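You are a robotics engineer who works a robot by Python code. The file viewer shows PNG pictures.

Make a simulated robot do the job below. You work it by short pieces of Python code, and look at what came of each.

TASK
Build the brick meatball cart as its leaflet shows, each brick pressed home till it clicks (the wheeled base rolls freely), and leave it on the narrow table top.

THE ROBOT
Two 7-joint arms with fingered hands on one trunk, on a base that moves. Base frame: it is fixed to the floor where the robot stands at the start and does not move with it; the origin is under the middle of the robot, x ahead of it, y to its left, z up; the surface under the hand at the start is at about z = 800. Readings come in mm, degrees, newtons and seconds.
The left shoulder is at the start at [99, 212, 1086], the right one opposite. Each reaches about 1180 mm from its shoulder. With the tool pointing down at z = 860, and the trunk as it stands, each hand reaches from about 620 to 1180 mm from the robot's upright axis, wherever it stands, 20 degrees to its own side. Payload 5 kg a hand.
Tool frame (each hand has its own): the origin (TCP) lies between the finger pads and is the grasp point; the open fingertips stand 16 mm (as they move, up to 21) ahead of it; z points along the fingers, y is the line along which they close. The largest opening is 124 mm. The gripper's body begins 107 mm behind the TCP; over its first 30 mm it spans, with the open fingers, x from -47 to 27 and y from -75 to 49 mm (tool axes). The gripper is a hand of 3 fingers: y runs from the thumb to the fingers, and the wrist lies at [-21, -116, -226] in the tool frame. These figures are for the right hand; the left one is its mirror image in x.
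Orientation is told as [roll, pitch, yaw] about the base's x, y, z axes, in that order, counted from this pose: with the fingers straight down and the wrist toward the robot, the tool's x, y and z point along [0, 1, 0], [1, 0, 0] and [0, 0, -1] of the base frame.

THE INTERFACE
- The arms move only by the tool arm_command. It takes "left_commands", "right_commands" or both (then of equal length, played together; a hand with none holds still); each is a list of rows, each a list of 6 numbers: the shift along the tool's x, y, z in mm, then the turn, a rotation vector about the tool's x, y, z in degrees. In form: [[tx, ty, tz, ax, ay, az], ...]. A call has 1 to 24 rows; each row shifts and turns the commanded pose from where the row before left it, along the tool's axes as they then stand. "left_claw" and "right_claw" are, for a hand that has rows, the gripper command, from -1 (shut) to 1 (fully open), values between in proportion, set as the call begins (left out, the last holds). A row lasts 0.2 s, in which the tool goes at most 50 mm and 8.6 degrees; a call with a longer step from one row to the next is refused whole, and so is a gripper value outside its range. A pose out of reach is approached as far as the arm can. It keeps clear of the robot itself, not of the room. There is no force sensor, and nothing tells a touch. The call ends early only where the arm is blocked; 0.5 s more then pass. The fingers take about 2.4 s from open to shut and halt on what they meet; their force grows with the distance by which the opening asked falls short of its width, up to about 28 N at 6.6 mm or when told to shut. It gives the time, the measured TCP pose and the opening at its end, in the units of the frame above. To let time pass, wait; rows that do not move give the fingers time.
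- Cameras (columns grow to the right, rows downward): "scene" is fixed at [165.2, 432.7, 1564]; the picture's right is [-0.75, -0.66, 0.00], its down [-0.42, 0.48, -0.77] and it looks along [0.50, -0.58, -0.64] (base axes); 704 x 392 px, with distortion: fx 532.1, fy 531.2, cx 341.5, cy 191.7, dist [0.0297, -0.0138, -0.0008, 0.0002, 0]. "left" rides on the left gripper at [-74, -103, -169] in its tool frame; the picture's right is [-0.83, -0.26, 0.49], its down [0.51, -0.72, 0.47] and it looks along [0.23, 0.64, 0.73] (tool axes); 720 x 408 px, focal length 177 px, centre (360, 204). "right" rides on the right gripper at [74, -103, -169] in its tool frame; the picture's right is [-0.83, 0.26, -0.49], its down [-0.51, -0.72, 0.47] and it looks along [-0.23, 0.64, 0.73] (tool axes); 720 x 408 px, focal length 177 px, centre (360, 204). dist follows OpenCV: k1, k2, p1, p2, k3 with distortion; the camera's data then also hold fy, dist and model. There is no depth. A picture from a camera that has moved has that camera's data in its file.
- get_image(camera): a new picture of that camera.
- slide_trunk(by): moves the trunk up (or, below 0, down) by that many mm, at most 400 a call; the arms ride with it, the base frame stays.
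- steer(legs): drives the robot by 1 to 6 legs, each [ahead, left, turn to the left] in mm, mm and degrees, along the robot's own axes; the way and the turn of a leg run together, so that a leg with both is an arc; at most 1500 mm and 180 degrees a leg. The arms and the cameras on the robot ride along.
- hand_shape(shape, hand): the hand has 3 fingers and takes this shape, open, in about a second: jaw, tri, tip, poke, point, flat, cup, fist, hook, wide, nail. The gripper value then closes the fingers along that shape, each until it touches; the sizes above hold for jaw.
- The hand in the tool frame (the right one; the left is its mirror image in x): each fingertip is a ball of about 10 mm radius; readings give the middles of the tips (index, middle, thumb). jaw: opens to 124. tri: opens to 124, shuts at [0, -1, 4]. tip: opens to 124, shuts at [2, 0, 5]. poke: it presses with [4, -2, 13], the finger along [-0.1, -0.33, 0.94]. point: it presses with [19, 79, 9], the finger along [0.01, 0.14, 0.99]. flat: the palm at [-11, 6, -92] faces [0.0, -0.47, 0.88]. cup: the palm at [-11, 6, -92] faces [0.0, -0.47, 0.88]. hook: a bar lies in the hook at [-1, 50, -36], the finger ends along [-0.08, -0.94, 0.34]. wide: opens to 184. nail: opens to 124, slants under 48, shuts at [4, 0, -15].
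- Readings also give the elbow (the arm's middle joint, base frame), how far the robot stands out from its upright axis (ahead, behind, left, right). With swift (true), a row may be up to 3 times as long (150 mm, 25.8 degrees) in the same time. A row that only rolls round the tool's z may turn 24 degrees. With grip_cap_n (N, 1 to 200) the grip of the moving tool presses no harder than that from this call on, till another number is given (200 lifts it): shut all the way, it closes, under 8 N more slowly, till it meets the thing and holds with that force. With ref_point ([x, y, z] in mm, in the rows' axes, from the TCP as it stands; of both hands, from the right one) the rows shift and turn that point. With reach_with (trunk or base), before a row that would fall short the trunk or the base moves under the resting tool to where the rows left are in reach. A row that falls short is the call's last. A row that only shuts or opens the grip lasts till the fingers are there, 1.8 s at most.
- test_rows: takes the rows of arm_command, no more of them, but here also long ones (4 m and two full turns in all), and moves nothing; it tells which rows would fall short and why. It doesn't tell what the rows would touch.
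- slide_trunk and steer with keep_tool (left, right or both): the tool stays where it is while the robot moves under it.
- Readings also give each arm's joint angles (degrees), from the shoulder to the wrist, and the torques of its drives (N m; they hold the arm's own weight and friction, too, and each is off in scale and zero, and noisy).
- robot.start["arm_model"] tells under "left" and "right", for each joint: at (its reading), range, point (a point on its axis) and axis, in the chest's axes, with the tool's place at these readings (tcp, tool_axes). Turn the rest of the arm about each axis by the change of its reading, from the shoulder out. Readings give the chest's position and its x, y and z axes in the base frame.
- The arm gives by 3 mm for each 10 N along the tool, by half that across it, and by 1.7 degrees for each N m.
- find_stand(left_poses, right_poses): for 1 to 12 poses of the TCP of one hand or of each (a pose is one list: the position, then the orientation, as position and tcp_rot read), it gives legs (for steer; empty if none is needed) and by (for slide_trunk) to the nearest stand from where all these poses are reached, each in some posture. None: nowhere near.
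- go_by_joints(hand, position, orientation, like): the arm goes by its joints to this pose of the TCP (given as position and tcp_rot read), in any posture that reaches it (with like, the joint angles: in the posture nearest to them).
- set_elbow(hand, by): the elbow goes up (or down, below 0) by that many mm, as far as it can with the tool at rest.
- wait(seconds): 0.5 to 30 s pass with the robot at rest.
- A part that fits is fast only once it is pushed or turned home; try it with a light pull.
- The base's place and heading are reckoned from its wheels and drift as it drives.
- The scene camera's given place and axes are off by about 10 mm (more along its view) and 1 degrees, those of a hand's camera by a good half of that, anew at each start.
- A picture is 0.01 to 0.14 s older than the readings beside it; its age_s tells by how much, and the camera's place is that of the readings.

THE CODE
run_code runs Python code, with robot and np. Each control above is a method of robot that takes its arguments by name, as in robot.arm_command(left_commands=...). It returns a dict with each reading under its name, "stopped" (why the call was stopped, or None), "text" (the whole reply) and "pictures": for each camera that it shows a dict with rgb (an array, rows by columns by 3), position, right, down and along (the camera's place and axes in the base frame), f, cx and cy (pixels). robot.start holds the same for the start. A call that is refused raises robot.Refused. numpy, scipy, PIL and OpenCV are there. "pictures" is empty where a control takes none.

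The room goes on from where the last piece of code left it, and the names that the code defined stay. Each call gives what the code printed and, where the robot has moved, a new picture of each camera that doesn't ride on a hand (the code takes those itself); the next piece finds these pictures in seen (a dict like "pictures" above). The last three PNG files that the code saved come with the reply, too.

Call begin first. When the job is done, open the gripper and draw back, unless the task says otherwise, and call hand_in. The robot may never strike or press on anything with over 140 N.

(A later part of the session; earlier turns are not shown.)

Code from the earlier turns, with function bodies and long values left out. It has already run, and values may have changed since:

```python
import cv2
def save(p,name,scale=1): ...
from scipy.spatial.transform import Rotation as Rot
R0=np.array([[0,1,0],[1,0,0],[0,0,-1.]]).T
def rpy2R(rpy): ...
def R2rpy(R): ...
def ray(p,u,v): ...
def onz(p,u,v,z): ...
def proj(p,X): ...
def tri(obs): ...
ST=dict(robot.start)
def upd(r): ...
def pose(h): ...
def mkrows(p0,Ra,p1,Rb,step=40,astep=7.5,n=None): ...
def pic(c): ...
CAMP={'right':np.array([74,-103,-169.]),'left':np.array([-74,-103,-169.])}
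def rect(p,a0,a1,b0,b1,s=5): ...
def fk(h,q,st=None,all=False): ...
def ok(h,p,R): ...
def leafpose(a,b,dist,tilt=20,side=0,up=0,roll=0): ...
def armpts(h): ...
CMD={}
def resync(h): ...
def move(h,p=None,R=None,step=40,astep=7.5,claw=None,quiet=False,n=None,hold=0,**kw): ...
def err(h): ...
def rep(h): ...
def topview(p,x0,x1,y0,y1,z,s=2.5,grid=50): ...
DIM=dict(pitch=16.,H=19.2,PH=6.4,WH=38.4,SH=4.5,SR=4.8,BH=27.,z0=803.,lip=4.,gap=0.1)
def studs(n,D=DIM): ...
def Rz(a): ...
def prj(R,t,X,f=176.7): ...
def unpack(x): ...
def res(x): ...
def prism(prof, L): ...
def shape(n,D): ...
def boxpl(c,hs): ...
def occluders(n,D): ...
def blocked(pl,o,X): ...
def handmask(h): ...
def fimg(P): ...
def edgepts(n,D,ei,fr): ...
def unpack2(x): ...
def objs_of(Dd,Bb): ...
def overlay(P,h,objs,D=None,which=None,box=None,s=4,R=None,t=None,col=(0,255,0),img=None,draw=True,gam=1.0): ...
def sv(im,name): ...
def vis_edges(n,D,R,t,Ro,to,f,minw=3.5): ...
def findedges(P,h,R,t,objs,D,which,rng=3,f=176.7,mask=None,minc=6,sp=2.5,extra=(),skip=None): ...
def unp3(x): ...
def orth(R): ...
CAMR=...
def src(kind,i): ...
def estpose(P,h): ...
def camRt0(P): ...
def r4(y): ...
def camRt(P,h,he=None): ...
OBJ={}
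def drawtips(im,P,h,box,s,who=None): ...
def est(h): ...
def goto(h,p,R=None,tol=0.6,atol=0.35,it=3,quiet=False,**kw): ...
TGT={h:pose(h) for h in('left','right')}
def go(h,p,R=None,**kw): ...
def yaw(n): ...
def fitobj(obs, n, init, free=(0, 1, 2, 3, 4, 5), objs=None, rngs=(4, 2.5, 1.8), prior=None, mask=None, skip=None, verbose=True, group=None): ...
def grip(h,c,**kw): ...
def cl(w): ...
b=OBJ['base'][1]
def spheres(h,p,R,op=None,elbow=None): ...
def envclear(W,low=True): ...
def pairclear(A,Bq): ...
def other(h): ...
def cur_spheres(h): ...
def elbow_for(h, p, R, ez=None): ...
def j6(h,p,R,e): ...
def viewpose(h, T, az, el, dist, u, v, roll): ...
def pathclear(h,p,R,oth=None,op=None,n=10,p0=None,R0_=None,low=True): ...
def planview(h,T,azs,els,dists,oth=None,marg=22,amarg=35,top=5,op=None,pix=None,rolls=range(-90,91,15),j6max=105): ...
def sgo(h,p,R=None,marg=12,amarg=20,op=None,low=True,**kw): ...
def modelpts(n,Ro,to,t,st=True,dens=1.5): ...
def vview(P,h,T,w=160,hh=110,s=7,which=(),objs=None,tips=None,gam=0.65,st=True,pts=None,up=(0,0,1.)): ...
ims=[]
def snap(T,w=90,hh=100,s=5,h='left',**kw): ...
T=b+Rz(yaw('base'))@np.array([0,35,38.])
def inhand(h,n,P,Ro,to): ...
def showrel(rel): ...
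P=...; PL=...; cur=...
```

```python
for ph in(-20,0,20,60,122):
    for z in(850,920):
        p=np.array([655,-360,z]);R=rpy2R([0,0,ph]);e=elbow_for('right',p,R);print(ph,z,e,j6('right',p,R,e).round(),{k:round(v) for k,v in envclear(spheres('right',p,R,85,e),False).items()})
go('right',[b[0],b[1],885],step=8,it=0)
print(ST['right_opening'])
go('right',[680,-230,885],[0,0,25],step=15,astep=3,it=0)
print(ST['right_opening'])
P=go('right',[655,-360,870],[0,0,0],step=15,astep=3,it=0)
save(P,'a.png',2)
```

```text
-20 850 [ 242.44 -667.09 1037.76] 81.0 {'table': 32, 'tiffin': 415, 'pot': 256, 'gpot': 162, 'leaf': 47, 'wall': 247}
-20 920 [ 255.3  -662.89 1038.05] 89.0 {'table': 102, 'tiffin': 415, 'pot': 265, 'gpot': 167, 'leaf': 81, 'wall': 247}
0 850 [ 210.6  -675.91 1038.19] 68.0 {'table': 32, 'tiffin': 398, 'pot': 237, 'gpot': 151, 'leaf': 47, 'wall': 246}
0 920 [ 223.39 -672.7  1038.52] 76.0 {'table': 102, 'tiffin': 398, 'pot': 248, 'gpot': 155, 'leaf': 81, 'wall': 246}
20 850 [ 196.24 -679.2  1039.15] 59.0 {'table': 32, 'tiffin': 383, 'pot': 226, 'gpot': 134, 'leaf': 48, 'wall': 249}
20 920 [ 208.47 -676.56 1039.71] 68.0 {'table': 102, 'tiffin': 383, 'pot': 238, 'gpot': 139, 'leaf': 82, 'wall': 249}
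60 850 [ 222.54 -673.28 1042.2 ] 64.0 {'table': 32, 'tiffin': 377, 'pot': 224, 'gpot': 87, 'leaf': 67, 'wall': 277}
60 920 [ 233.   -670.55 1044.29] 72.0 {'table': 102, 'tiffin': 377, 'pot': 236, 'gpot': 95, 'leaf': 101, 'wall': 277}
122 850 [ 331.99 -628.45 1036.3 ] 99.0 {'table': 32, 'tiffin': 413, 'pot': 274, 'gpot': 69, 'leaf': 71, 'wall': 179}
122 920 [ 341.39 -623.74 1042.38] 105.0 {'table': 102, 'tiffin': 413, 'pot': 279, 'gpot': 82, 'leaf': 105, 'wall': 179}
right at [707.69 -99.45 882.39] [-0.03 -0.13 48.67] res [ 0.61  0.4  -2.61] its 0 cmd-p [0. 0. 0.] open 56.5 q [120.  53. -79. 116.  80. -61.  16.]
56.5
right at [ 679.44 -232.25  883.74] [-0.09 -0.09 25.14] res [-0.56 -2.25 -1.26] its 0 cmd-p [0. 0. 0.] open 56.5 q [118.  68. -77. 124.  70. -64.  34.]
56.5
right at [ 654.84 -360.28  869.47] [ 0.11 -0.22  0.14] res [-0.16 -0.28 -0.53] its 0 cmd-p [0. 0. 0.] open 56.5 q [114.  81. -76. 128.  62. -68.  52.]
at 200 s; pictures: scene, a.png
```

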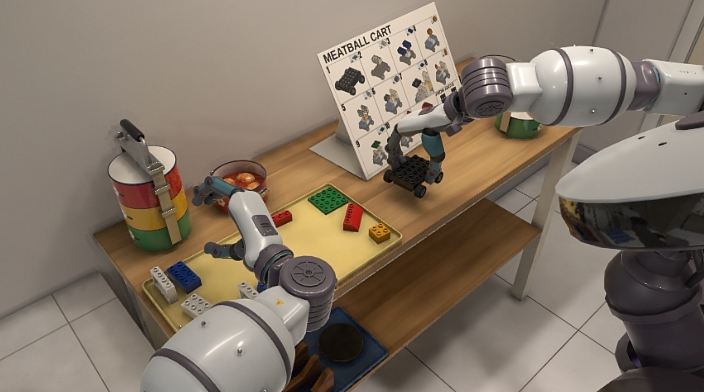

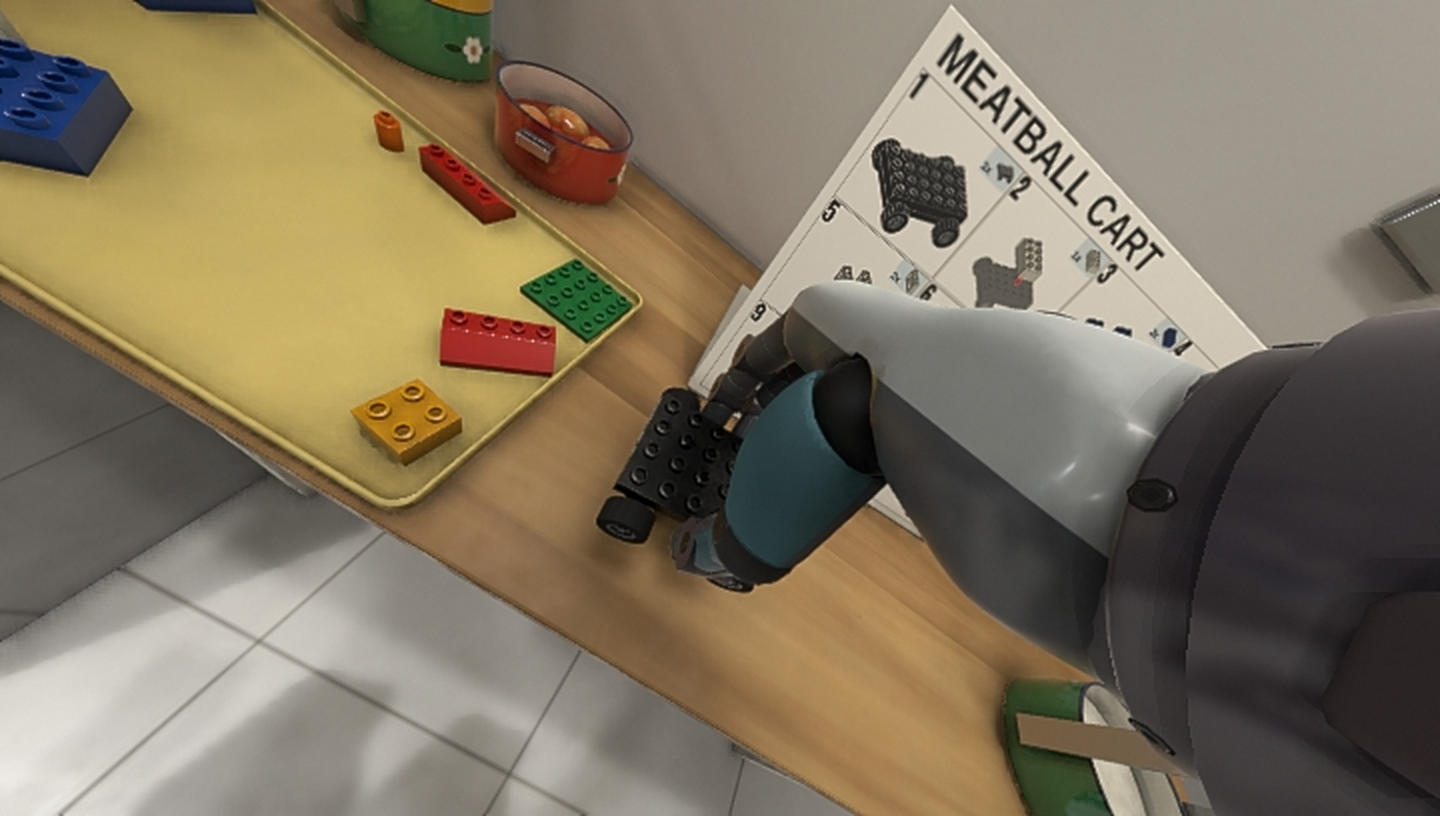

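```python
CART=np.array([655,-355,800.])
othR=[spheres('right',CART+[0,dy,dz],R0,85,elbow_for('right',CART+[0,dy,dz],R0)) for dy in(-45,45) for dz in(40,140)]
held=OBJ.pop('base')
V=planview('left',CART+[0,0,55],[90,105,120],[12,20],[170,200],oth=othR,op=10,pix=[(u,v) for u in(520,560,590) for v in(170,230)],top=12)
```

```text
2.02 (120, 20, 170, 590, 170, 30) [ 790.8  -231.71  910.45] [ 15.62 -51.86 -38.42] arm 39 env 69 j6 63
1.99 (120, 12, 170, 590, 170, 30) [ 787.13 -225.35  904.5 ] [  9.89 -59.18 -33.68] arm 49 env 53 j6 66
1.97 (120, 20, 170, 590, 170, 15) [ 786.05 -215.61  865.61] [ -2.53 -44.53 -19.65] arm 56 env 29 j6 66
1.91 (105, 12, 170, 590, 170, 30) [ 816.18 -263.97  904.5 ] [  9.89 -59.18 -48.68] arm 39 env 35 j6 43
1.91 (120, 12, 170, 590, 230, 30) [ 783.12 -242.98  923.45] [ -3.72 -67.51 -27.26] arm 41 env 37 j6 64
1.91 (105, 20, 170, 590, 170, 15) [ 817.66 -254.27  865.61] [ -2.53 -44.53 -34.65] arm 56 env 29 j6 42
1.91 (120, 20, 170, 590, 230, 15) [ 788.84 -233.17  884.84] [-15.52 -52.07 -12.79] arm 56 env 47 j6 64
1.85 (105, 20, 170, 590, 230, 15) [ 815.82 -271.96  884.84] [-15.52 -52.07 -27.79] arm 51 env 28 j6 40
1.73 (120, 12, 170, 560, 170, 30) [ 786.48 -236.58  895.82] [  9.94 -56.51 -36.64] arm 40 env 53 j6 61
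1.69 (120, 20, 200, 590, 170, 30) [ 776.71 -207.29  920.71] [ 15.62 -51.86 -38.42] arm 52 env 81 j6 64
1.67 (120, 12, 200, 590, 170, 45) [ 763.16 -216.13  954.83] [ 39.51 -62.26 -62.79] arm 46 env 71 j6 63
1.66 (120, 12, 200, 590, 170, 30) [ 772.46 -199.94  910.74] [  9.89 -59.18 -33.68] arm 70 env 63 j6 66
at 200 s; pictures: none, as the robot has not moved
```

```python
VP=viewpose('left',CART+[0,0,55],105,18,190,585,175,20);print(VP[0],R2rpy(VP[1]))
W=spheres('left',*VP,10,elbow_for('left',*VP));print(envclear(W),[pairclear(W,o) for o in othR])
grip('left',cl(10))
sgo('left',VP[0]+[-30,60,70],VP[1],it=0)
PL=sgo('left',*VP,it=0)
print(ST['left_elbow'])
P=pic('right');p,R=estpose(P,'right')
rel=(R0.T@Rz(-90),np.array([-0.6,0.5,33.4]))
cur=fitobj([(P,'right'),(PL,'left')],'base',(R@rel[0],p+R@rel[1]),rngs=(8,4,2));showrel(inhand('right','base',P,*cur))
OBJ['base']=cur
save(PL,'a.png',2)
sv(vview(PL,'left',CART+[0,0,55],180,150,6,['base'],tips='right'),'b.png')
```

```text
[ 813.06 -243.59  885.27] [  0.1  -49.35 -38.99]
{'table': np.float64(57.93670773814085), 'tiffin': np.float64(218.88616066293838), 'pot': np.float64(89.95738282890846), 'gpot': np.float64(458.67267071250205), 'leaf': np.float64(54.09965966275814), 'wall': np.float64(156.93942787300966), 'bricks': np.float64(47.95836504720845)} [np.float64(133.39496227809806), np.float64(136.10759278359762), np.float64(70.1415069201965), np.float64(58.13442508614689)]
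left open 7.9 [[-8.4, 13.8, 4.3], [15.5, 14.6, 5.3], [-0.1, -14.5, 4.3]]
left at [ 782.77 -186.31  955.17] [ -0.3  -49.31 -38.65] res [-0.29 -2.72 -0.1 ] its 0 cmd-p [0. 0. 0.] open 7.9 q [116.  30. -87. 115.  -2. -46.  84.]
left at [ 819.29 -244.96  887.42] [ -0.39 -49.51 -38.54] res [ 6.24 -1.36  2.15] its 0 cmd-p [0. 0. 0.] open 7.9 q [110.  22. -87. 103. -11. -42.  86.]
[539.5, 357.8, 954.7]
fit base [ 656.6  -358.53  837.36] [  0.49   1.46 -88.42] n [22, 100] med [0.34, 0.24] sd [0.09 0.18 0.12 0.13 0.15 0.06]
   in hand: t [ 0.32  1.79 32.35] rot [  0.3    1.46 -88.6 ]
at 206 s; pictures: scene, a.png, b.png
```

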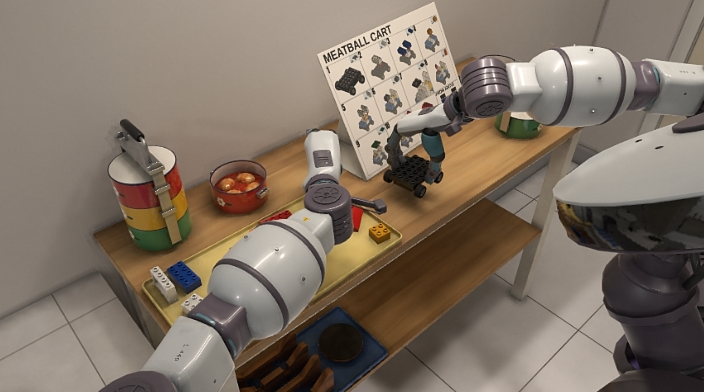

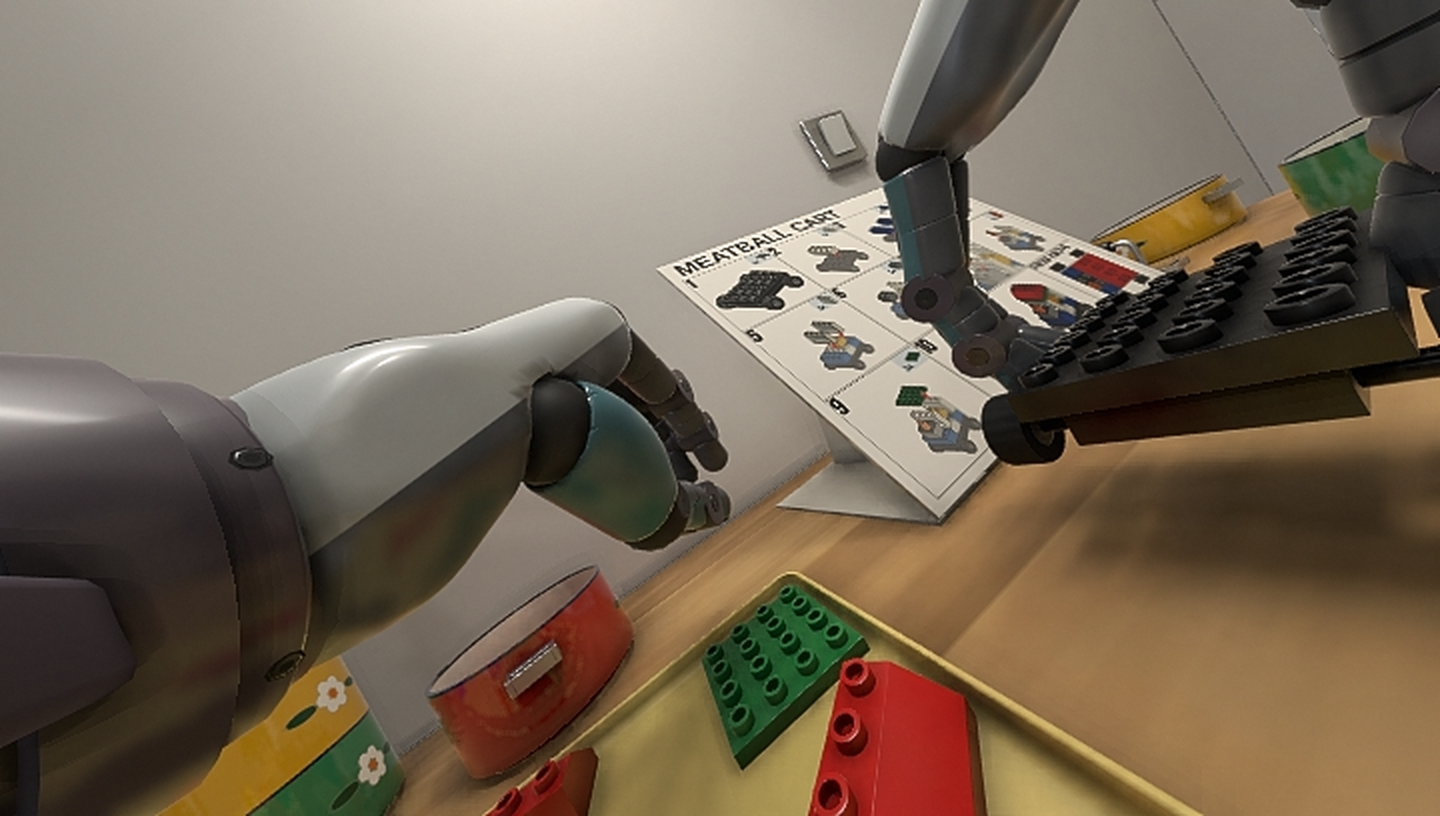

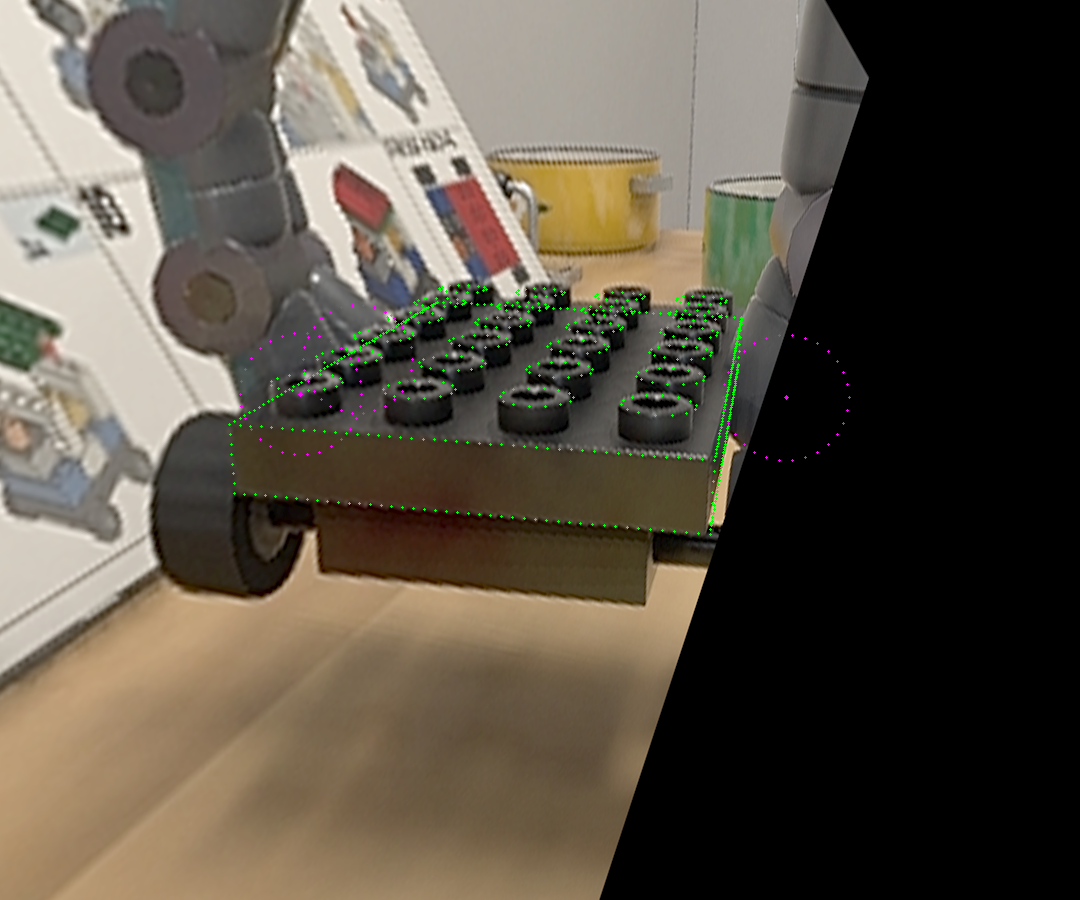

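```python
def three(P,h):
    st=P['st'];R,t=camRt0(P);Rt=R@CAMR[h].T
    for p,R in [(t-Rt@CAMP[h],Rt),(np.array(st[h+'_position']),rpy2R(st[h+'_tcp_rot'])),fk(h,st[h+'_joint angles'],st)]: print('   ',p,R2rpy(R))
    print('    cmd',CMD[h][0],R2rpy(CMD[h][1]),'chest',st['chest position'])
three(PL,'left')
upd(robot.set_elbow(hand='left',by=130));print(ST['left_elbow']);rep('left')
VP=viewpose('left',CART+[0,0,55],103,18,190,535,195,20);print(VP[0],R2rpy(VP[1]))
W=spheres('left',*VP,10,elbow_for('left',*VP));print(envclear(W),[pairclear(W,o) for o in othR])
PL=sgo('left',*VP,it=0);three(PL,'left');three(pic('right'),'right')
go('right',[655,-355,842],[0,0,0],step=8,it=1)
PL=pic('left');P=pic('right');p,R=estpose(P,'right')
cur=fitobj([(P,'right'),(PL,'left')],'base',(R@rel[0],p+R@rel[1]),rngs=(8,4,2));showrel(inhand('right','base',P,*cur))
OBJ['base']=cur
sv(vview(PL,'left',CART+[0,0,45],180,150,6,['base'],tips='right'),'b.png')
```

```text
[ 819.07 -245.45  887.51] [ -0.54 -49.53 -38.53]
    [ 818.9 -245.6  887.7] [ -0.3 -49.5 -38.6]
    [ 819.91 -243.82  887.06] [ -0.32 -49.52 -38.5 ]
    cmd [ 813.06 -243.59  884.27] [  0.1  -49.35 -38.99] chest [83.6, 0.6, 1095.8]
[562.1, 340.1, 1076.7]
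left [ 819.4 -245.4  887.5] [ -0.4 -49.6 -38.6] open 7.9 err [ 6.34 -1.81  3.23] [-0.41  0.01  0.  ]
[ 804.61 -275.55  878.85] [ -4.47 -48.61 -44.94]
{'table': np.float64(51.62108588979538), 'tiffin': np.float64(199.0747224420353), 'pot': np.float64(120.25224471175886), 'gpot': np.float64(425.17345288403885), 'leaf': np.float64(21.634795173311275), 'wall': np.float64(160.60123498314465), 'bricks': np.float64(43.630738108946524)} [np.float64(101.04289138771834), np.float64(110.25761913084838), np.float64(46.6142953117145), np.float64(39.7881349754946)]
left at [ 807.56 -277.36  878.54] [ -4.34 -48.56 -45.08] res [ 2.95 -1.81 -0.31] its 0 cmd-p [0. 0. 0.] open 7.9 q [ 124.   19. -105.  100.  -20.  -34.  114.]
    [ 808.7  -275.54  878.14] [ -4.52 -48.56 -44.97]
    [ 807.5 -278.   879.4] [ -4.2 -48.6 -45.1]
    [ 806.48 -278.53  878.09] [ -4.31 -48.53 -45.18]
    cmd [ 804.61 -275.55  877.85] [ -4.47 -48.61 -44.94] chest [82.4, -1.2, 1095.6]
    [ 655.24 -359.73  868.8 ] [-0.   -0.22  0.15]
    [ 654.7 -358.7  869.2] [ 0.  -0.1  0.2]
    [ 653.56 -360.57  869.92] [ 0.05 -0.22  0.19]
    cmd [ 655. -360.  872.] [0.35 0.25 0.  ] chest [82.4, -1.2, 1095.6]
right at [ 655.28 -355.09  841.57] [ 0.09 -0.15 -0.32] res [ 0.28 -0.09 -0.43] its 1 cmd-p [0.03 0.51 0.74] open 56.5 q [113.  80. -78. 128.  58. -66.  54.]
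fit base [ 655.85 -355.39  808.47] [  0.16   0.39 -90.13] n [29, 94] med [0.1, 0.18] sd [0.12 0.13 0.1  0.1  0.19 0.08]
   in hand: t [-0.34  0.49 33.1 ] rot [  0.     0.29 -89.81]
at 210 s; pictures: scene, b.png
```

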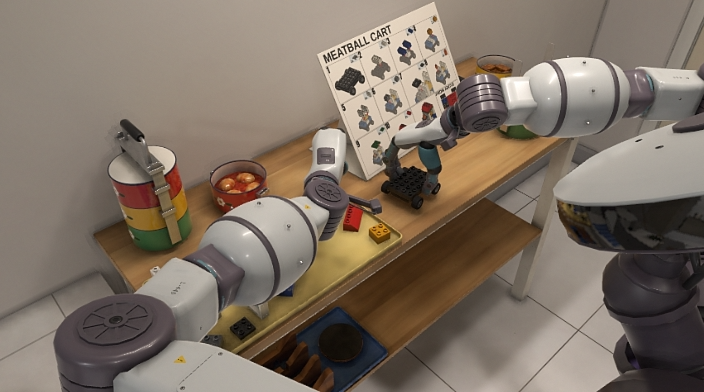

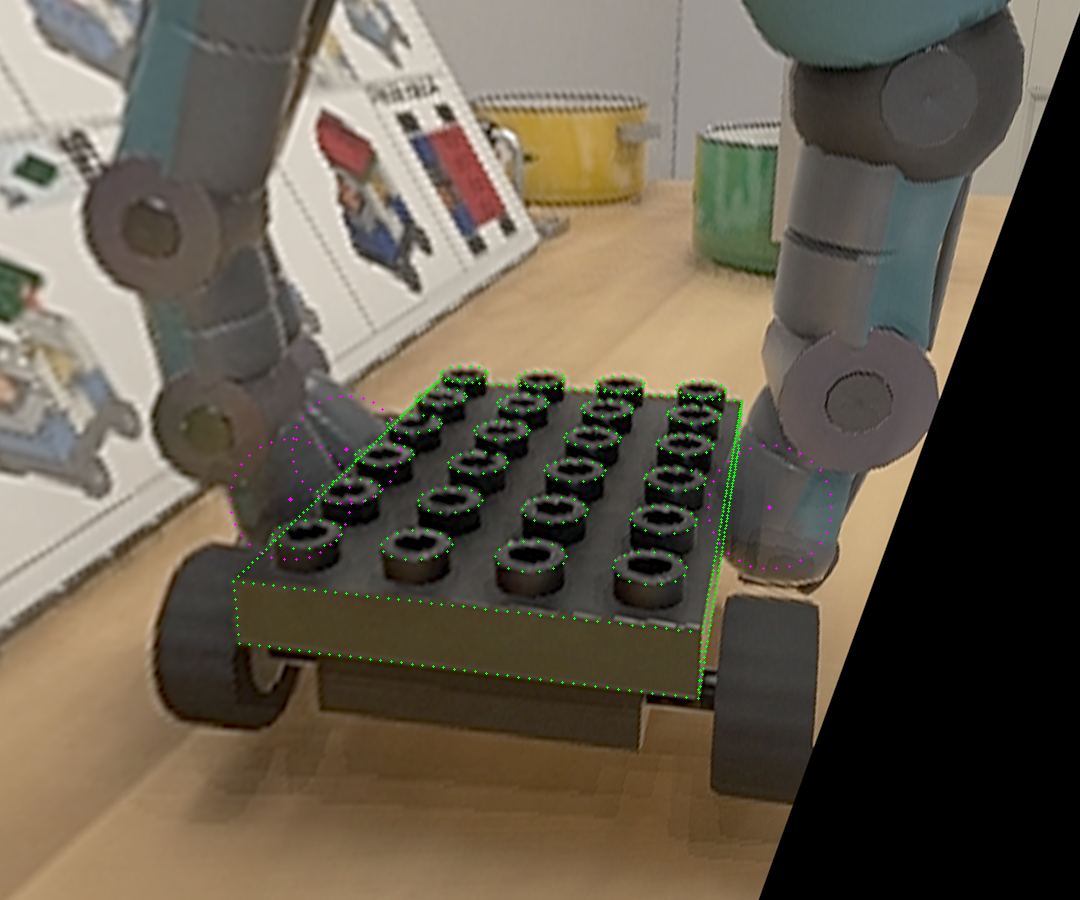

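```python
def nudge(h,d,**kw):
    move(h,CMD[h][0]+np.array(d,float),quiet=True,**kw);TGT[h]=(TGT[h][0]+np.array(d,float),TGT[h][1])
for dz in(-4,-3,-2,-2):
    nudge('right',[0,0,dz])
    PL=pic('left');P=pic('right');p,R=estpose(P,'right')
    cur=fitobj([(P,'right'),(PL,'left')],'base',(R@rel[0],p+R@rel[1]),rngs=(5,3,2));showrel(inhand('right','base',P,*cur));print('   tcp',p,'tgt',TGT['right'][0],ST['right_joint torques'])
OBJ['base']=cur
sv(vview(PL,'left',CART+[0,0,45],180,150,6,['base'],tips='right'),'b.png')
```

```text
fit base [ 656.43 -355.38  804.78] [  0.12   0.4  -90.09] n [29, 97] med [0.09, 0.24] sd [0.12 0.14 0.1  0.1  0.2  0.1 ]
   in hand: t [-0.33  0.75 33.42] rot [ -0.09   0.42 -89.81]
   tcp [ 655.56 -355.03  838.19] tgt [ 655. -355.  838.] [29.12, 6.66, 15.69, 2.35, -0.92, 0.7, 0.17]
fit base [ 656.58 -355.54  801.37] [  0.11   0.36 -90.  ] n [27, 100] med [0.17, 0.26] sd [0.13 0.15 0.11 0.1  0.22 0.11]
   in hand: t [-0.4   1.21 33.91] rot [ -0.11   0.34 -89.67]
   tcp [ 655.24 -355.15  835.28] tgt [ 655. -355.  835.] [28.79, 6.47, 15.34, 2.3, -0.89, 0.78, 0.17]
fit base [ 656.09 -354.6   801.23] [ -0.05   0.58 -90.11] n [28, 94] med [0.11, 0.23] sd [0.12 0.14 0.11 0.1  0.21 0.1 ]
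   in hand: t [-0.24  0.   32.93] rot [ -0.26   0.54 -89.83]
   tcp [ 655.97 -354.37  834.16] tgt [ 655. -355.  833.] [28.5, 5.45, 15.49, 1.88, -1.11, 0.78, 0.24]
fit base [ 655.42 -356.19  798.57] [ -0.04   0.42 -90.02] n [28, 87] med [0.14, 0.23] sd [0.12 0.15 0.11 0.11 0.23 0.1 ]
   in hand: t [-0.32  0.39 32.96] rot [ -0.23   0.38 -89.71]
   tcp [ 654.92 -355.89  831.53] tgt [ 655. -355.  831.] [27.68, 6.68, 15.0, 3.05, -1.04, 0.82, 0.18]
at 212 s; pictures: scene, b.png
```

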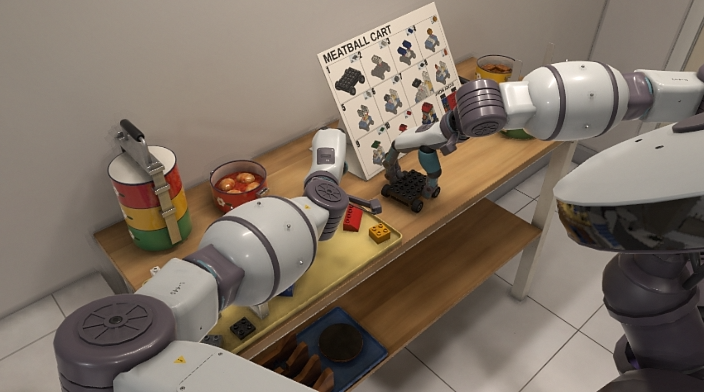

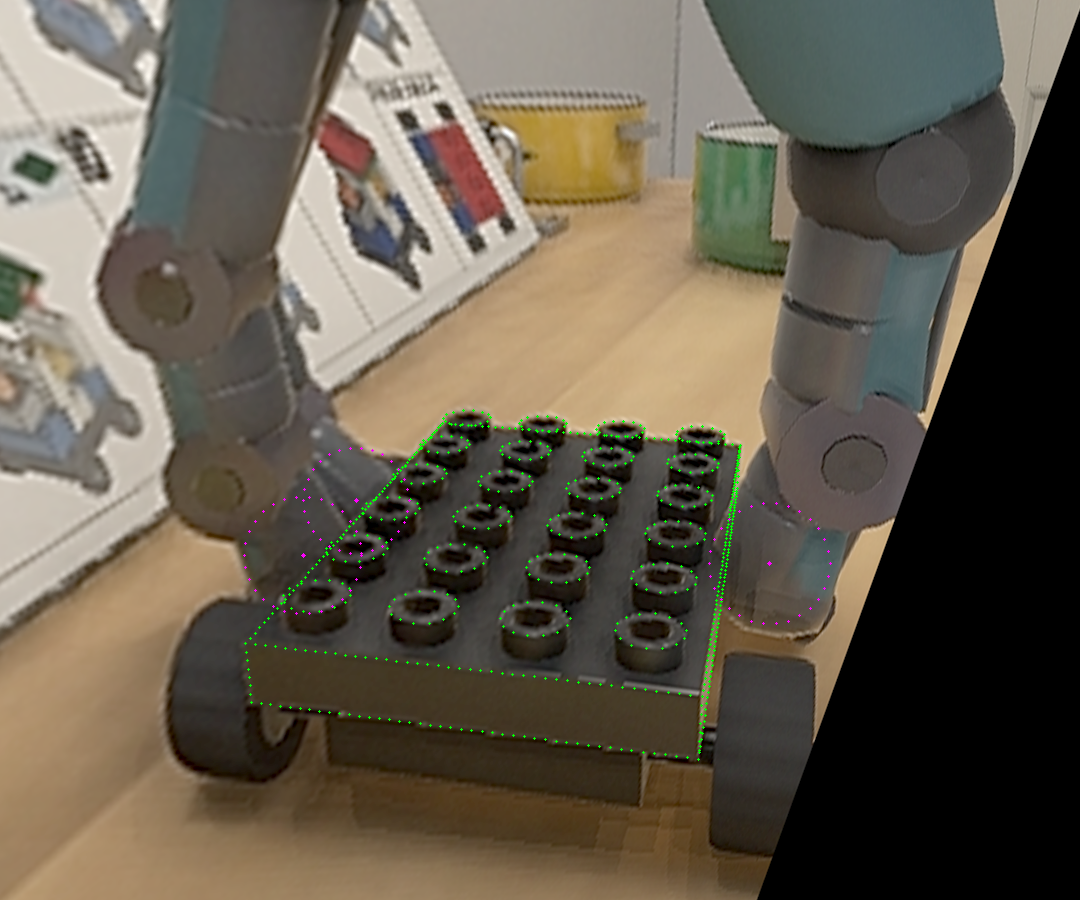

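```python
def shift_of(Pa,Pb,box):
    x0,y0,x1,y1=box
    a=cv2.cvtColor(Pa['rgb'][y0:y1,x0:x1],cv2.COLOR_RGB2GRAY).astype(np.float32);b_=cv2.cvtColor(Pb['rgb'][y0:y1,x0:x1],cv2.COLOR_RGB2GRAY).astype(np.float32)
    w=np.eye(2,3,dtype=np.float32)
    try: cv2.findTransformECC(a,b_,w,cv2.MOTION_TRANSLATION,(3,60,1e-5),None,3)
    except cv2.error: return np.array([np.nan]*2)
    return w[:,2]
def boxat(P,h,X,r=20):
    u,v=prj(*camRt(P,h),np.atleast_2d(X))[0];return [int(max(0,u-r)),int(max(0,v-r)),int(min(720,u+r)),int(min(408,v+r))]
Pp=PL
for dz in(-2,-2):
    nudge('right',[0,0,dz]);PL=pic('left');P=pic('right')
    print('cart',shift_of(Pp,PL,boxat(PL,'left',cur[1]+[0,30,34])),'bg',shift_of(Pp,PL,boxat(PL,'left',OBJ['green'][1])),estpose(P,'right')[0],TGT['right'][0],ST['right_joint torques']);Pp=PL
```

```text
cart [-0.33  2.26] bg [0.09 0.18] [ 655.49 -354.74  830.83] [ 655. -355.  829.] [27.19, 6.26, 13.92, 1.73, -1.19, 0.55, 0.19]
cart [-0.09 -0.26] bg [ 0.06 -0.11] [ 655.67 -355.17  830.44] [ 655. -355.  827.] [24.77, 6.85, 12.14, 1.27, -0.7, 0.49, 0.12]
at 213 s; pictures: scene
```

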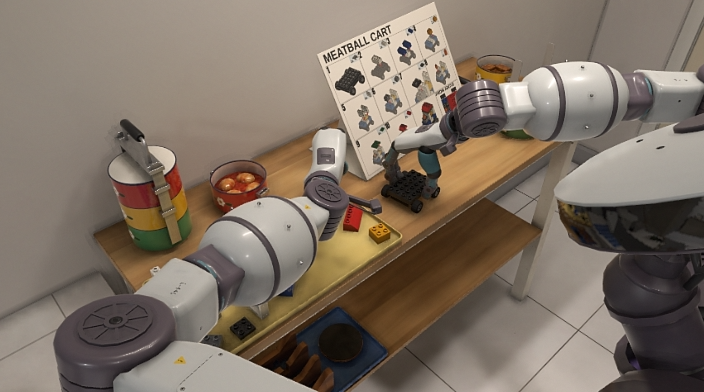

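```python
def jac(h,st=None):
    st=st or ST;q=np.array(st[h+'_joint angles'],float);p,R=fk(h,q,st);J=np.zeros((6,7))
    for i in range(7):
        d=q.copy();d[i]+=0.01;p2,R2=fk(h,d,st);J[:3,i]=(p2-p)/np.radians(0.01)/1000;J[3:,i]=Rot.from_matrix(R2@R.T).as_rotvec()/np.radians(0.01)
    return J
def force(h,tau0):
    dt=np.array(ST[h+'_joint torques'])-tau0;W=np.array([1,1,1,1,3,3,3.])
    return -np.linalg.lstsq(jac(h)[:3].T*W[:,None],dt*W,rcond=None)[0]
print(force('right',np.array([28.9,6.5,15.5,2.3,-0.9,0.75,0.17])))
nudge('right',[0,0,3])
grip('right',cl(66));grip('right',cl(80))
nudge('right',[0,0,60],step=10)
PL=pic('left');P=pic('right')
OBJ['base']=fitobj([(P,'right'),(PL,'left')],'base',(Rz(-90),np.array([655.5,-355,797.6])),rngs=(6,3,2))
sv(vview(PL,'left',CART+[0,0,55],180,150,6,['base'],tips='right'),'b.png')
```

```text
[-2.    0.35  7.6 ]
right open 66.2 [[12.5, 42.7, 5.2], [-11.5, 42.0, 5.2], [-0.1, -44.7, 4.1]]
right open 78.6 [[12.6, 49.2, 5.3], [-11.5, 49.6, 4.6], [0.5, -50.3, 3.6]]
fit base [ 655.13 -354.83  798.88] [ -0.01   0.02 -90.38] n [46, 101] med [0.22, 0.19] sd [0.1  0.17 0.12 0.11 0.22 0.06]
at 218 s; pictures: scene, b.png
```

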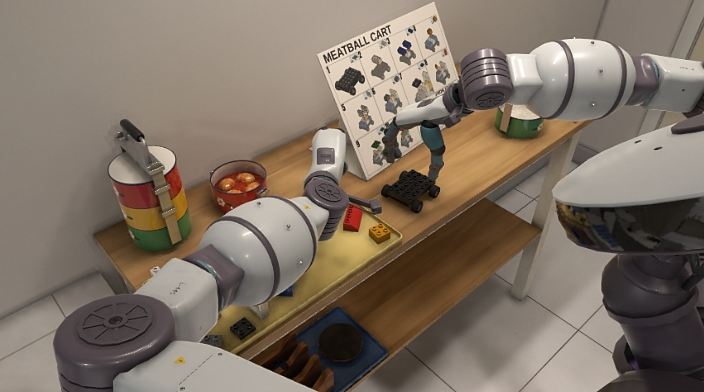

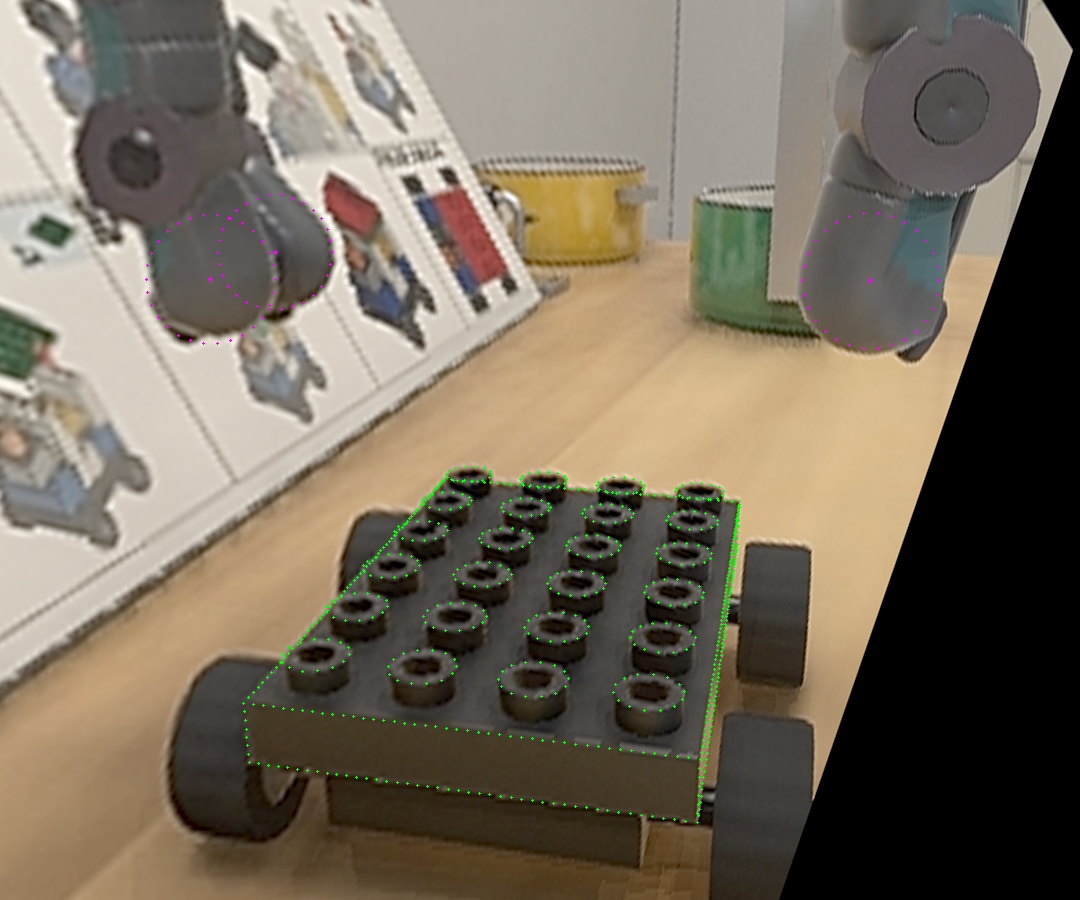

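```python
OBJ['base']=(Rz(-90.3),np.array([655.3,-355,798.5]))
def left_park():
    p=TGT['left'][0]
    sgo('left',p+[-35,90,90],it=0,quiet=True)
    sgo('left',[730,120,1000],[0,-30,-25],it=0,quiet=True)
    sgo('left',[700,430,1010],[0,-15,-20],it=0)
def left_watch(vp=None):
    vp=vp or VP
    sgo('left',[730,120,1000],[0,-30,-25],it=0,quiet=True)
    sgo('left',vp[0]+[-35,90,90],vp[1],it=0,quiet=True)
    if ST['left_elbow'][2]<1050: upd(robot.set_elbow(hand='left',by=1100-ST['left_elbow'][2]))
    return sgo('left',*vp,it=0)
left_park()
sgo('right',[655,-340,950],[0,0,0],it=0,quiet=True)
if ST['right_elbow'][2]<1090: upd(robot.set_elbow(hand='right',by=1130-ST['right_elbow'][2]))
n='white';c=OBJ[n][1]
sgo('right',[c[0],c[1]-30,940],[0,0,yaw(n)],it=0)
P=sgo('right',[c[0],c[1]-30,885],it=0);PL=pic('left')
print(OBJ[n][1],yaw(n),ST['right_elbow'])
fitobj([(P,'right')],n,OBJ[n],free=(0,1,5),objs=OBJ)
fitobj([(P,'right')],n,OBJ[n],free=(0,1,2,5),objs=OBJ)
sv(vview(P,'right',c,200,160,5,[n,'winA','winB','blueB','black','grey'],tips='right'),'a.png')
save(PL,'b.png',2)
```

```text
left at [ 699.82  428.2  1009.39] [ -0.14 -15.19 -19.79] res [-0.18 -1.8  -0.61] its 0 cmd-p [0. 0. 0.] open 8.0 q [ 151.   88. -101.  116.   88.  -51.   12.]
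right at [742.35 116.93 937.18] [ 0.15 -0.18  4.97] res [-0.14 -0.33 -2.82] its 0 cmd-p [0. 0. 0.] open 78.8 q [142.  20. -99. 106.  66. -77.  85.]
right at [744.14 116.4  882.32] [-0.02 -0.08  4.97] res [ 1.65 -0.86 -2.68] its 0 cmd-p [0. 0. 0.] open 78.8 q [ 138.   20. -102.  106.   62.  -75.   88.]
[742.5  147.26 803.08] 4.974076671412369 [551.5, -343.9, 1180.0]
fit white [742.36 147.04 803.08] [0.   0.   5.03] n [65] med [0.08] sd [0.11 0.11 0.32]
fit white [742.11 147.11 803.77] [0.   0.   4.98] n [65] med [0.07] sd [0.31 0.14 0.82 0.32]
at 230 s; pictures: scene, a.png, b.png
```

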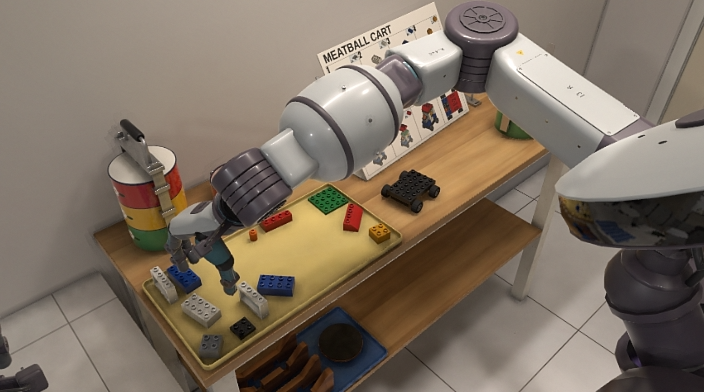

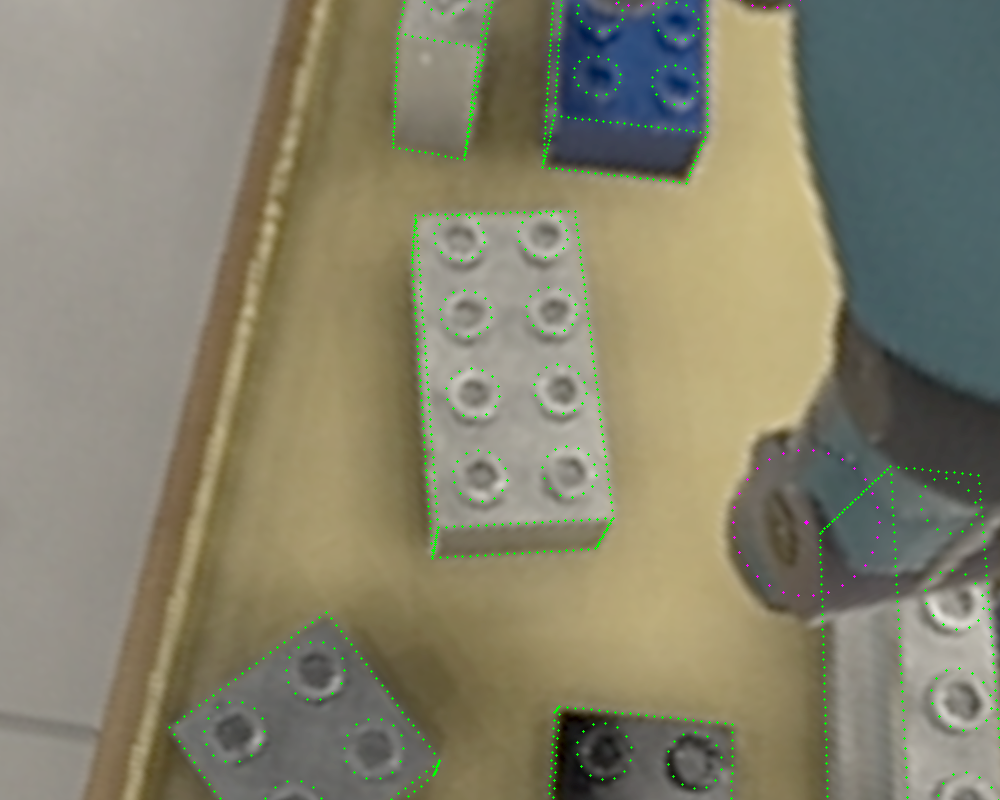

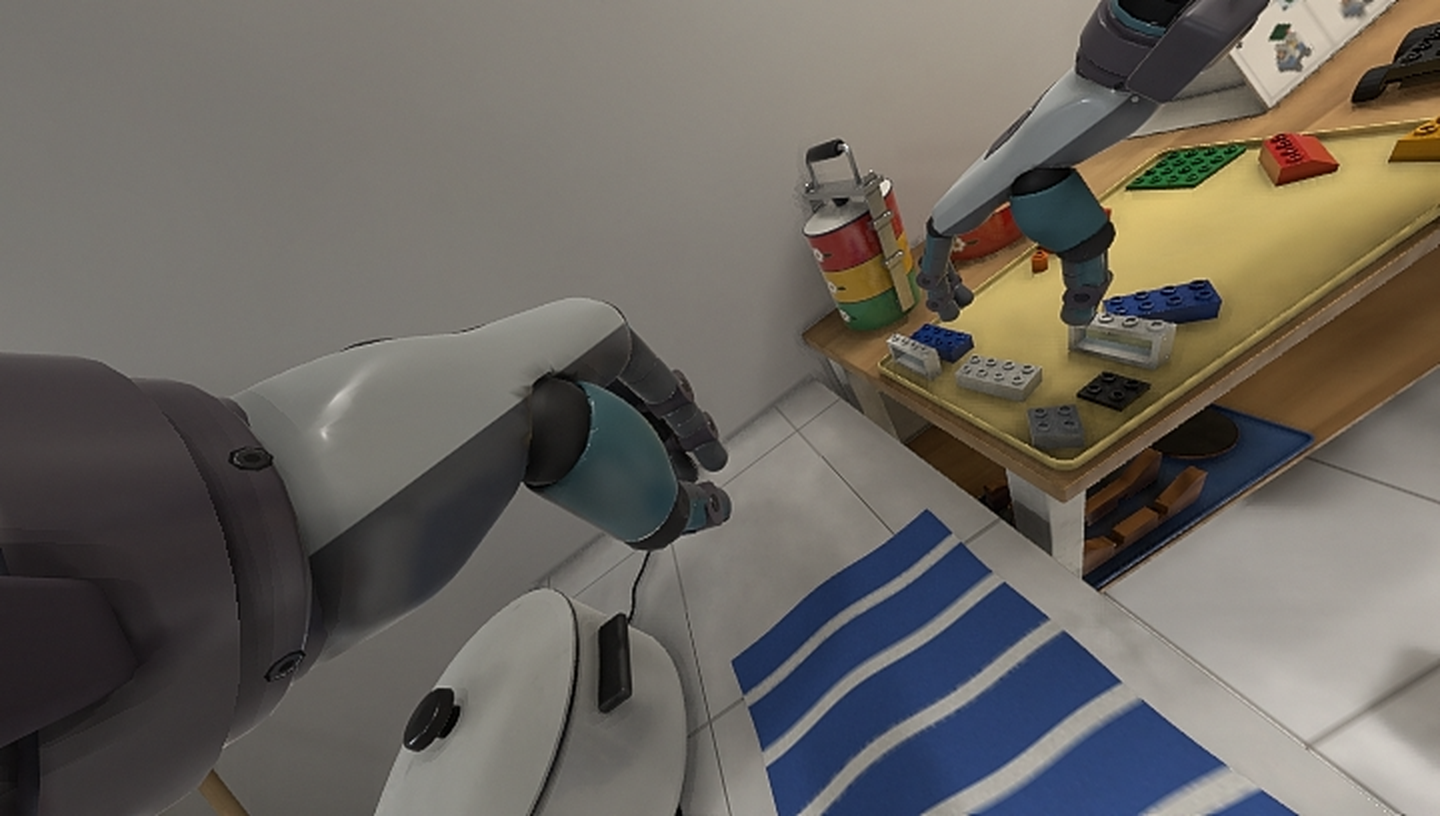

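```python
ZT=802.6
def refit(n,obs,free=(0,1,5),**kw):
    OBJ[n]=fitobj(obs,n,OBJ[n],free=free,objs=OBJ,**kw);return OBJ[n]
def clear_others(h,p,R,op,excl):
    sav={n:OBJ.pop(n) for n in excl}
    try: c=envclear(spheres(h,np.array(p,float),rpy2R(R) if np.ndim(R)==1 else R,op))
    finally: OBJ.update(sav)
    return {k:round(float(v),1) for k,v in c.items()}
refit('white',[(P,'right')])
c=OBJ['white'][1];hy=yaw('white')+90
print(clear_others('right',[c[0],c[1],820],[0,0,hy],46,['white']))
sgo('right',[c[0],c[1],900],[0,0,hy],it=0,claw=cl(46))
go('right',[c[0],c[1],850],it=2)
P=go('right',[c[0],c[1],820.5],step=8)
grip('right',cl(32));grip('right',cl(24))
P=pic('right');PL=pic('left')
sv(vview(P,'right',c,160,130,5,['white'],tips='right'),'a.png')
sv(vview(PL,'left',c+[0,0,20],160,130,5,['white'],tips='right'),'b.png')
```

```text
fit white [742.36 147.04 803.08] [0.   0.   5.03] n [65] med [0.08] sd [0.11 0.11 0.32]
{'table': 2.0, 'tiffin': 72.4, 'pot': 161.8, 'gpot': 673.6, 'leaf': 315.9, 'wall': 197.2, 'bricks': 20.3}
right at [743.45 147.05 898.5 ] [-0.22 -0.13 95.01] res [ 1.09  0.01 -1.5 ] its 0 cmd-p [0. 0. 0.] open 44.9 q [127.  21. -88.  87. 111. -61. -34.]
right at [742.58 147.3  849.94] [ 0.2   0.18 94.97] res [ 0.23  0.26 -0.06] its 2 cmd-p [-0.32  1.49  3.31] open 44.9 q [125.  21. -90.  86. 110. -58. -36.]
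right at [742.34 146.74 819.74] [ 0.09  0.16 94.97] res [-0.01 -0.3  -0.76] its 3 cmd-p [-1.2   0.24  1.65] open 46.6 q [123.  21. -90.  86. 108. -57. -36.]
right open 32.5 [[11.5, 25.5, 4.9], [-12.1, 23.8, 5.7], [-0.2, -26.6, 3.4]]
right open 27.1 [[12.7, 23.4, 5.0], [-12.8, 22.1, 5.4], [0.1, -23.6, 2.9]]
at 243 s; pictures: scene, a.png, b.png
```

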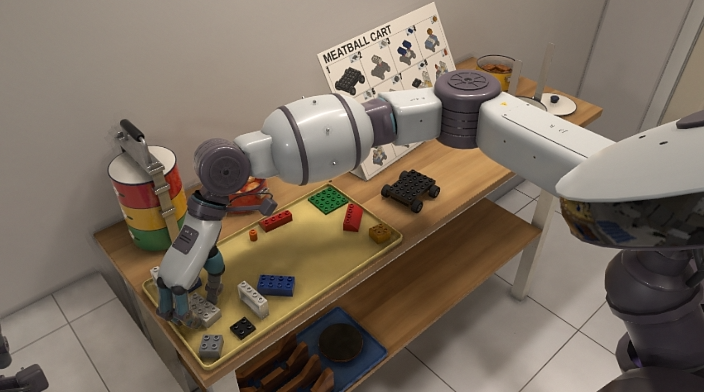

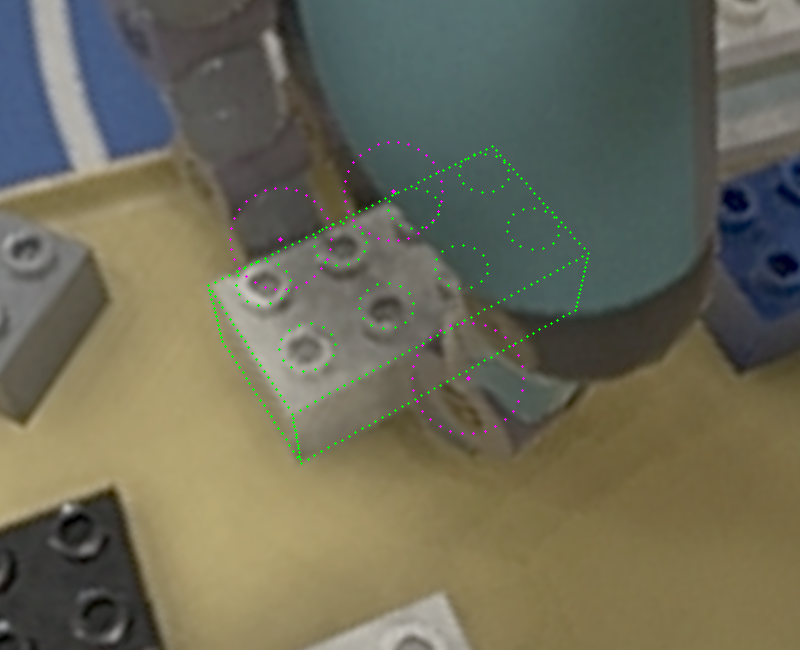

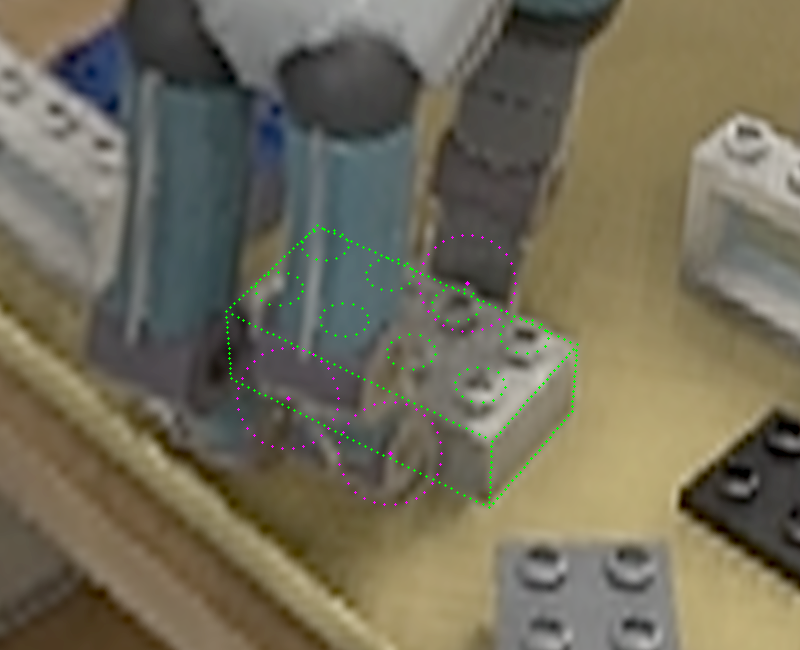

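```python
def held_fit(n,obs,h='right',rel=None,free=(0,1,2,3,4,5),prior=(0.3,0.3,0.3,0.2,0.2,0.2),**kw):
    P=[o[0] for o in obs if o[1]==h][0];p,R=estpose(P,h);rel=rel or REL[n]
    OBJ[n]=fitobj(obs,n,(R@rel[0],p+R@rel[1]),objs=OBJ,free=free,prior=prior,**kw)
    REL[n]=inhand(h,n,P,*OBJ[n]);showrel(REL[n]);return REL[n]
REL={}
REL['white']=inhand('right','white',P,*OBJ['white']);showrel(REL['white'])
nudge('right',[0,0,8]);upd(robot.wait(seconds=0.5))
P=pic('right');PL=pic('left');held_fit('white',[(P,'right'),(PL,'left')])
nudge('right',[0,0,50],step=15);print(ST['right_opening'])
STAGE=np.array([720,-85.])
go('right',[*STAGE,875],[0,0,90],step=20,it=0)
go('right',[*STAGE,830],step=10,it=1)
P=pic('right');held_fit('white',[(P,'right')])
go('right',[*STAGE,ZT+REL['white'][1][2]-0.3],step=5,it=1)
grip('right',cl(34));grip('right',cl(50))
nudge('right',[0,0,60],step=15)
P=pic('right');OBJ['white']=(Rz(0),np.array([*STAGE,803.]));refit('white',[(P,'right')])
sv(vview(P,'right',OBJ['white'][1],160,130,5,['white'],tips='right'),'a.png')
```

```text
in hand: t [-0.47 -0.05 16.6 ] rot [  0.16  -0.22 -89.97]
fit white [744.23 145.39 809.71] [-0.14 -2.07  2.7 ] n [37, 44] med [0.1, 0.16] sd [0.32 0.32 0.37 0.67 0.8  0.63]
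   in hand: t [-1.25 -0.98 16.61] rot [  0.12  -2.32 -92.25]
27.8
right at [721.04 -84.44 872.81] [-0.03 -0.04 90.07] res [ 1.04  0.56 -2.19] its 0 cmd-p [0. 0. 0.] open 27.1 q [124.  47. -87. 100. 113. -63. -42.]
right at [719.48 -84.27 830.5 ] [-0.07  0.01 90.03] res [-0.52  0.73  0.5 ] its 1 cmd-p [-1.09  0.34  2.16] open 27.7 q [122.  47. -88. 101. 111. -60. -43.]
fit white [719.96 -85.01 814.04] [ 0.55 -1.72 -1.81] n [35] med [0.08] sd [0.32 0.63 1.19 0.83 1.35 0.77]
   in hand: t [-0.46 -0.74 16.47] rot [  0.56  -1.66 -91.84]
right at [720.51 -86.54 819.54] [-0.14  0.14 90.  ] res [ 0.51 -1.54  0.77] its 1 cmd-p [-0.67  1.4  -0.5 ] open 27.6 q [121.  47. -88. 100. 110. -60. -43.]
right open 35.3 [[13.0, 26.5, 4.2], [-11.7, 26.6, 6.0], [0.7, -27.0, 2.8]]
right open 52.4 [[12.7, 36.7, 4.5], [-12.4, 33.9, 4.1], [0.4, -37.8, 4.2]]
fit white [722.83 -83.82 803.  ] [ 0.    0.   -1.82] n [41] med [0.15] sd [0.31 0.25 0.87]
at 259 s; pictures: scene, a.png
```

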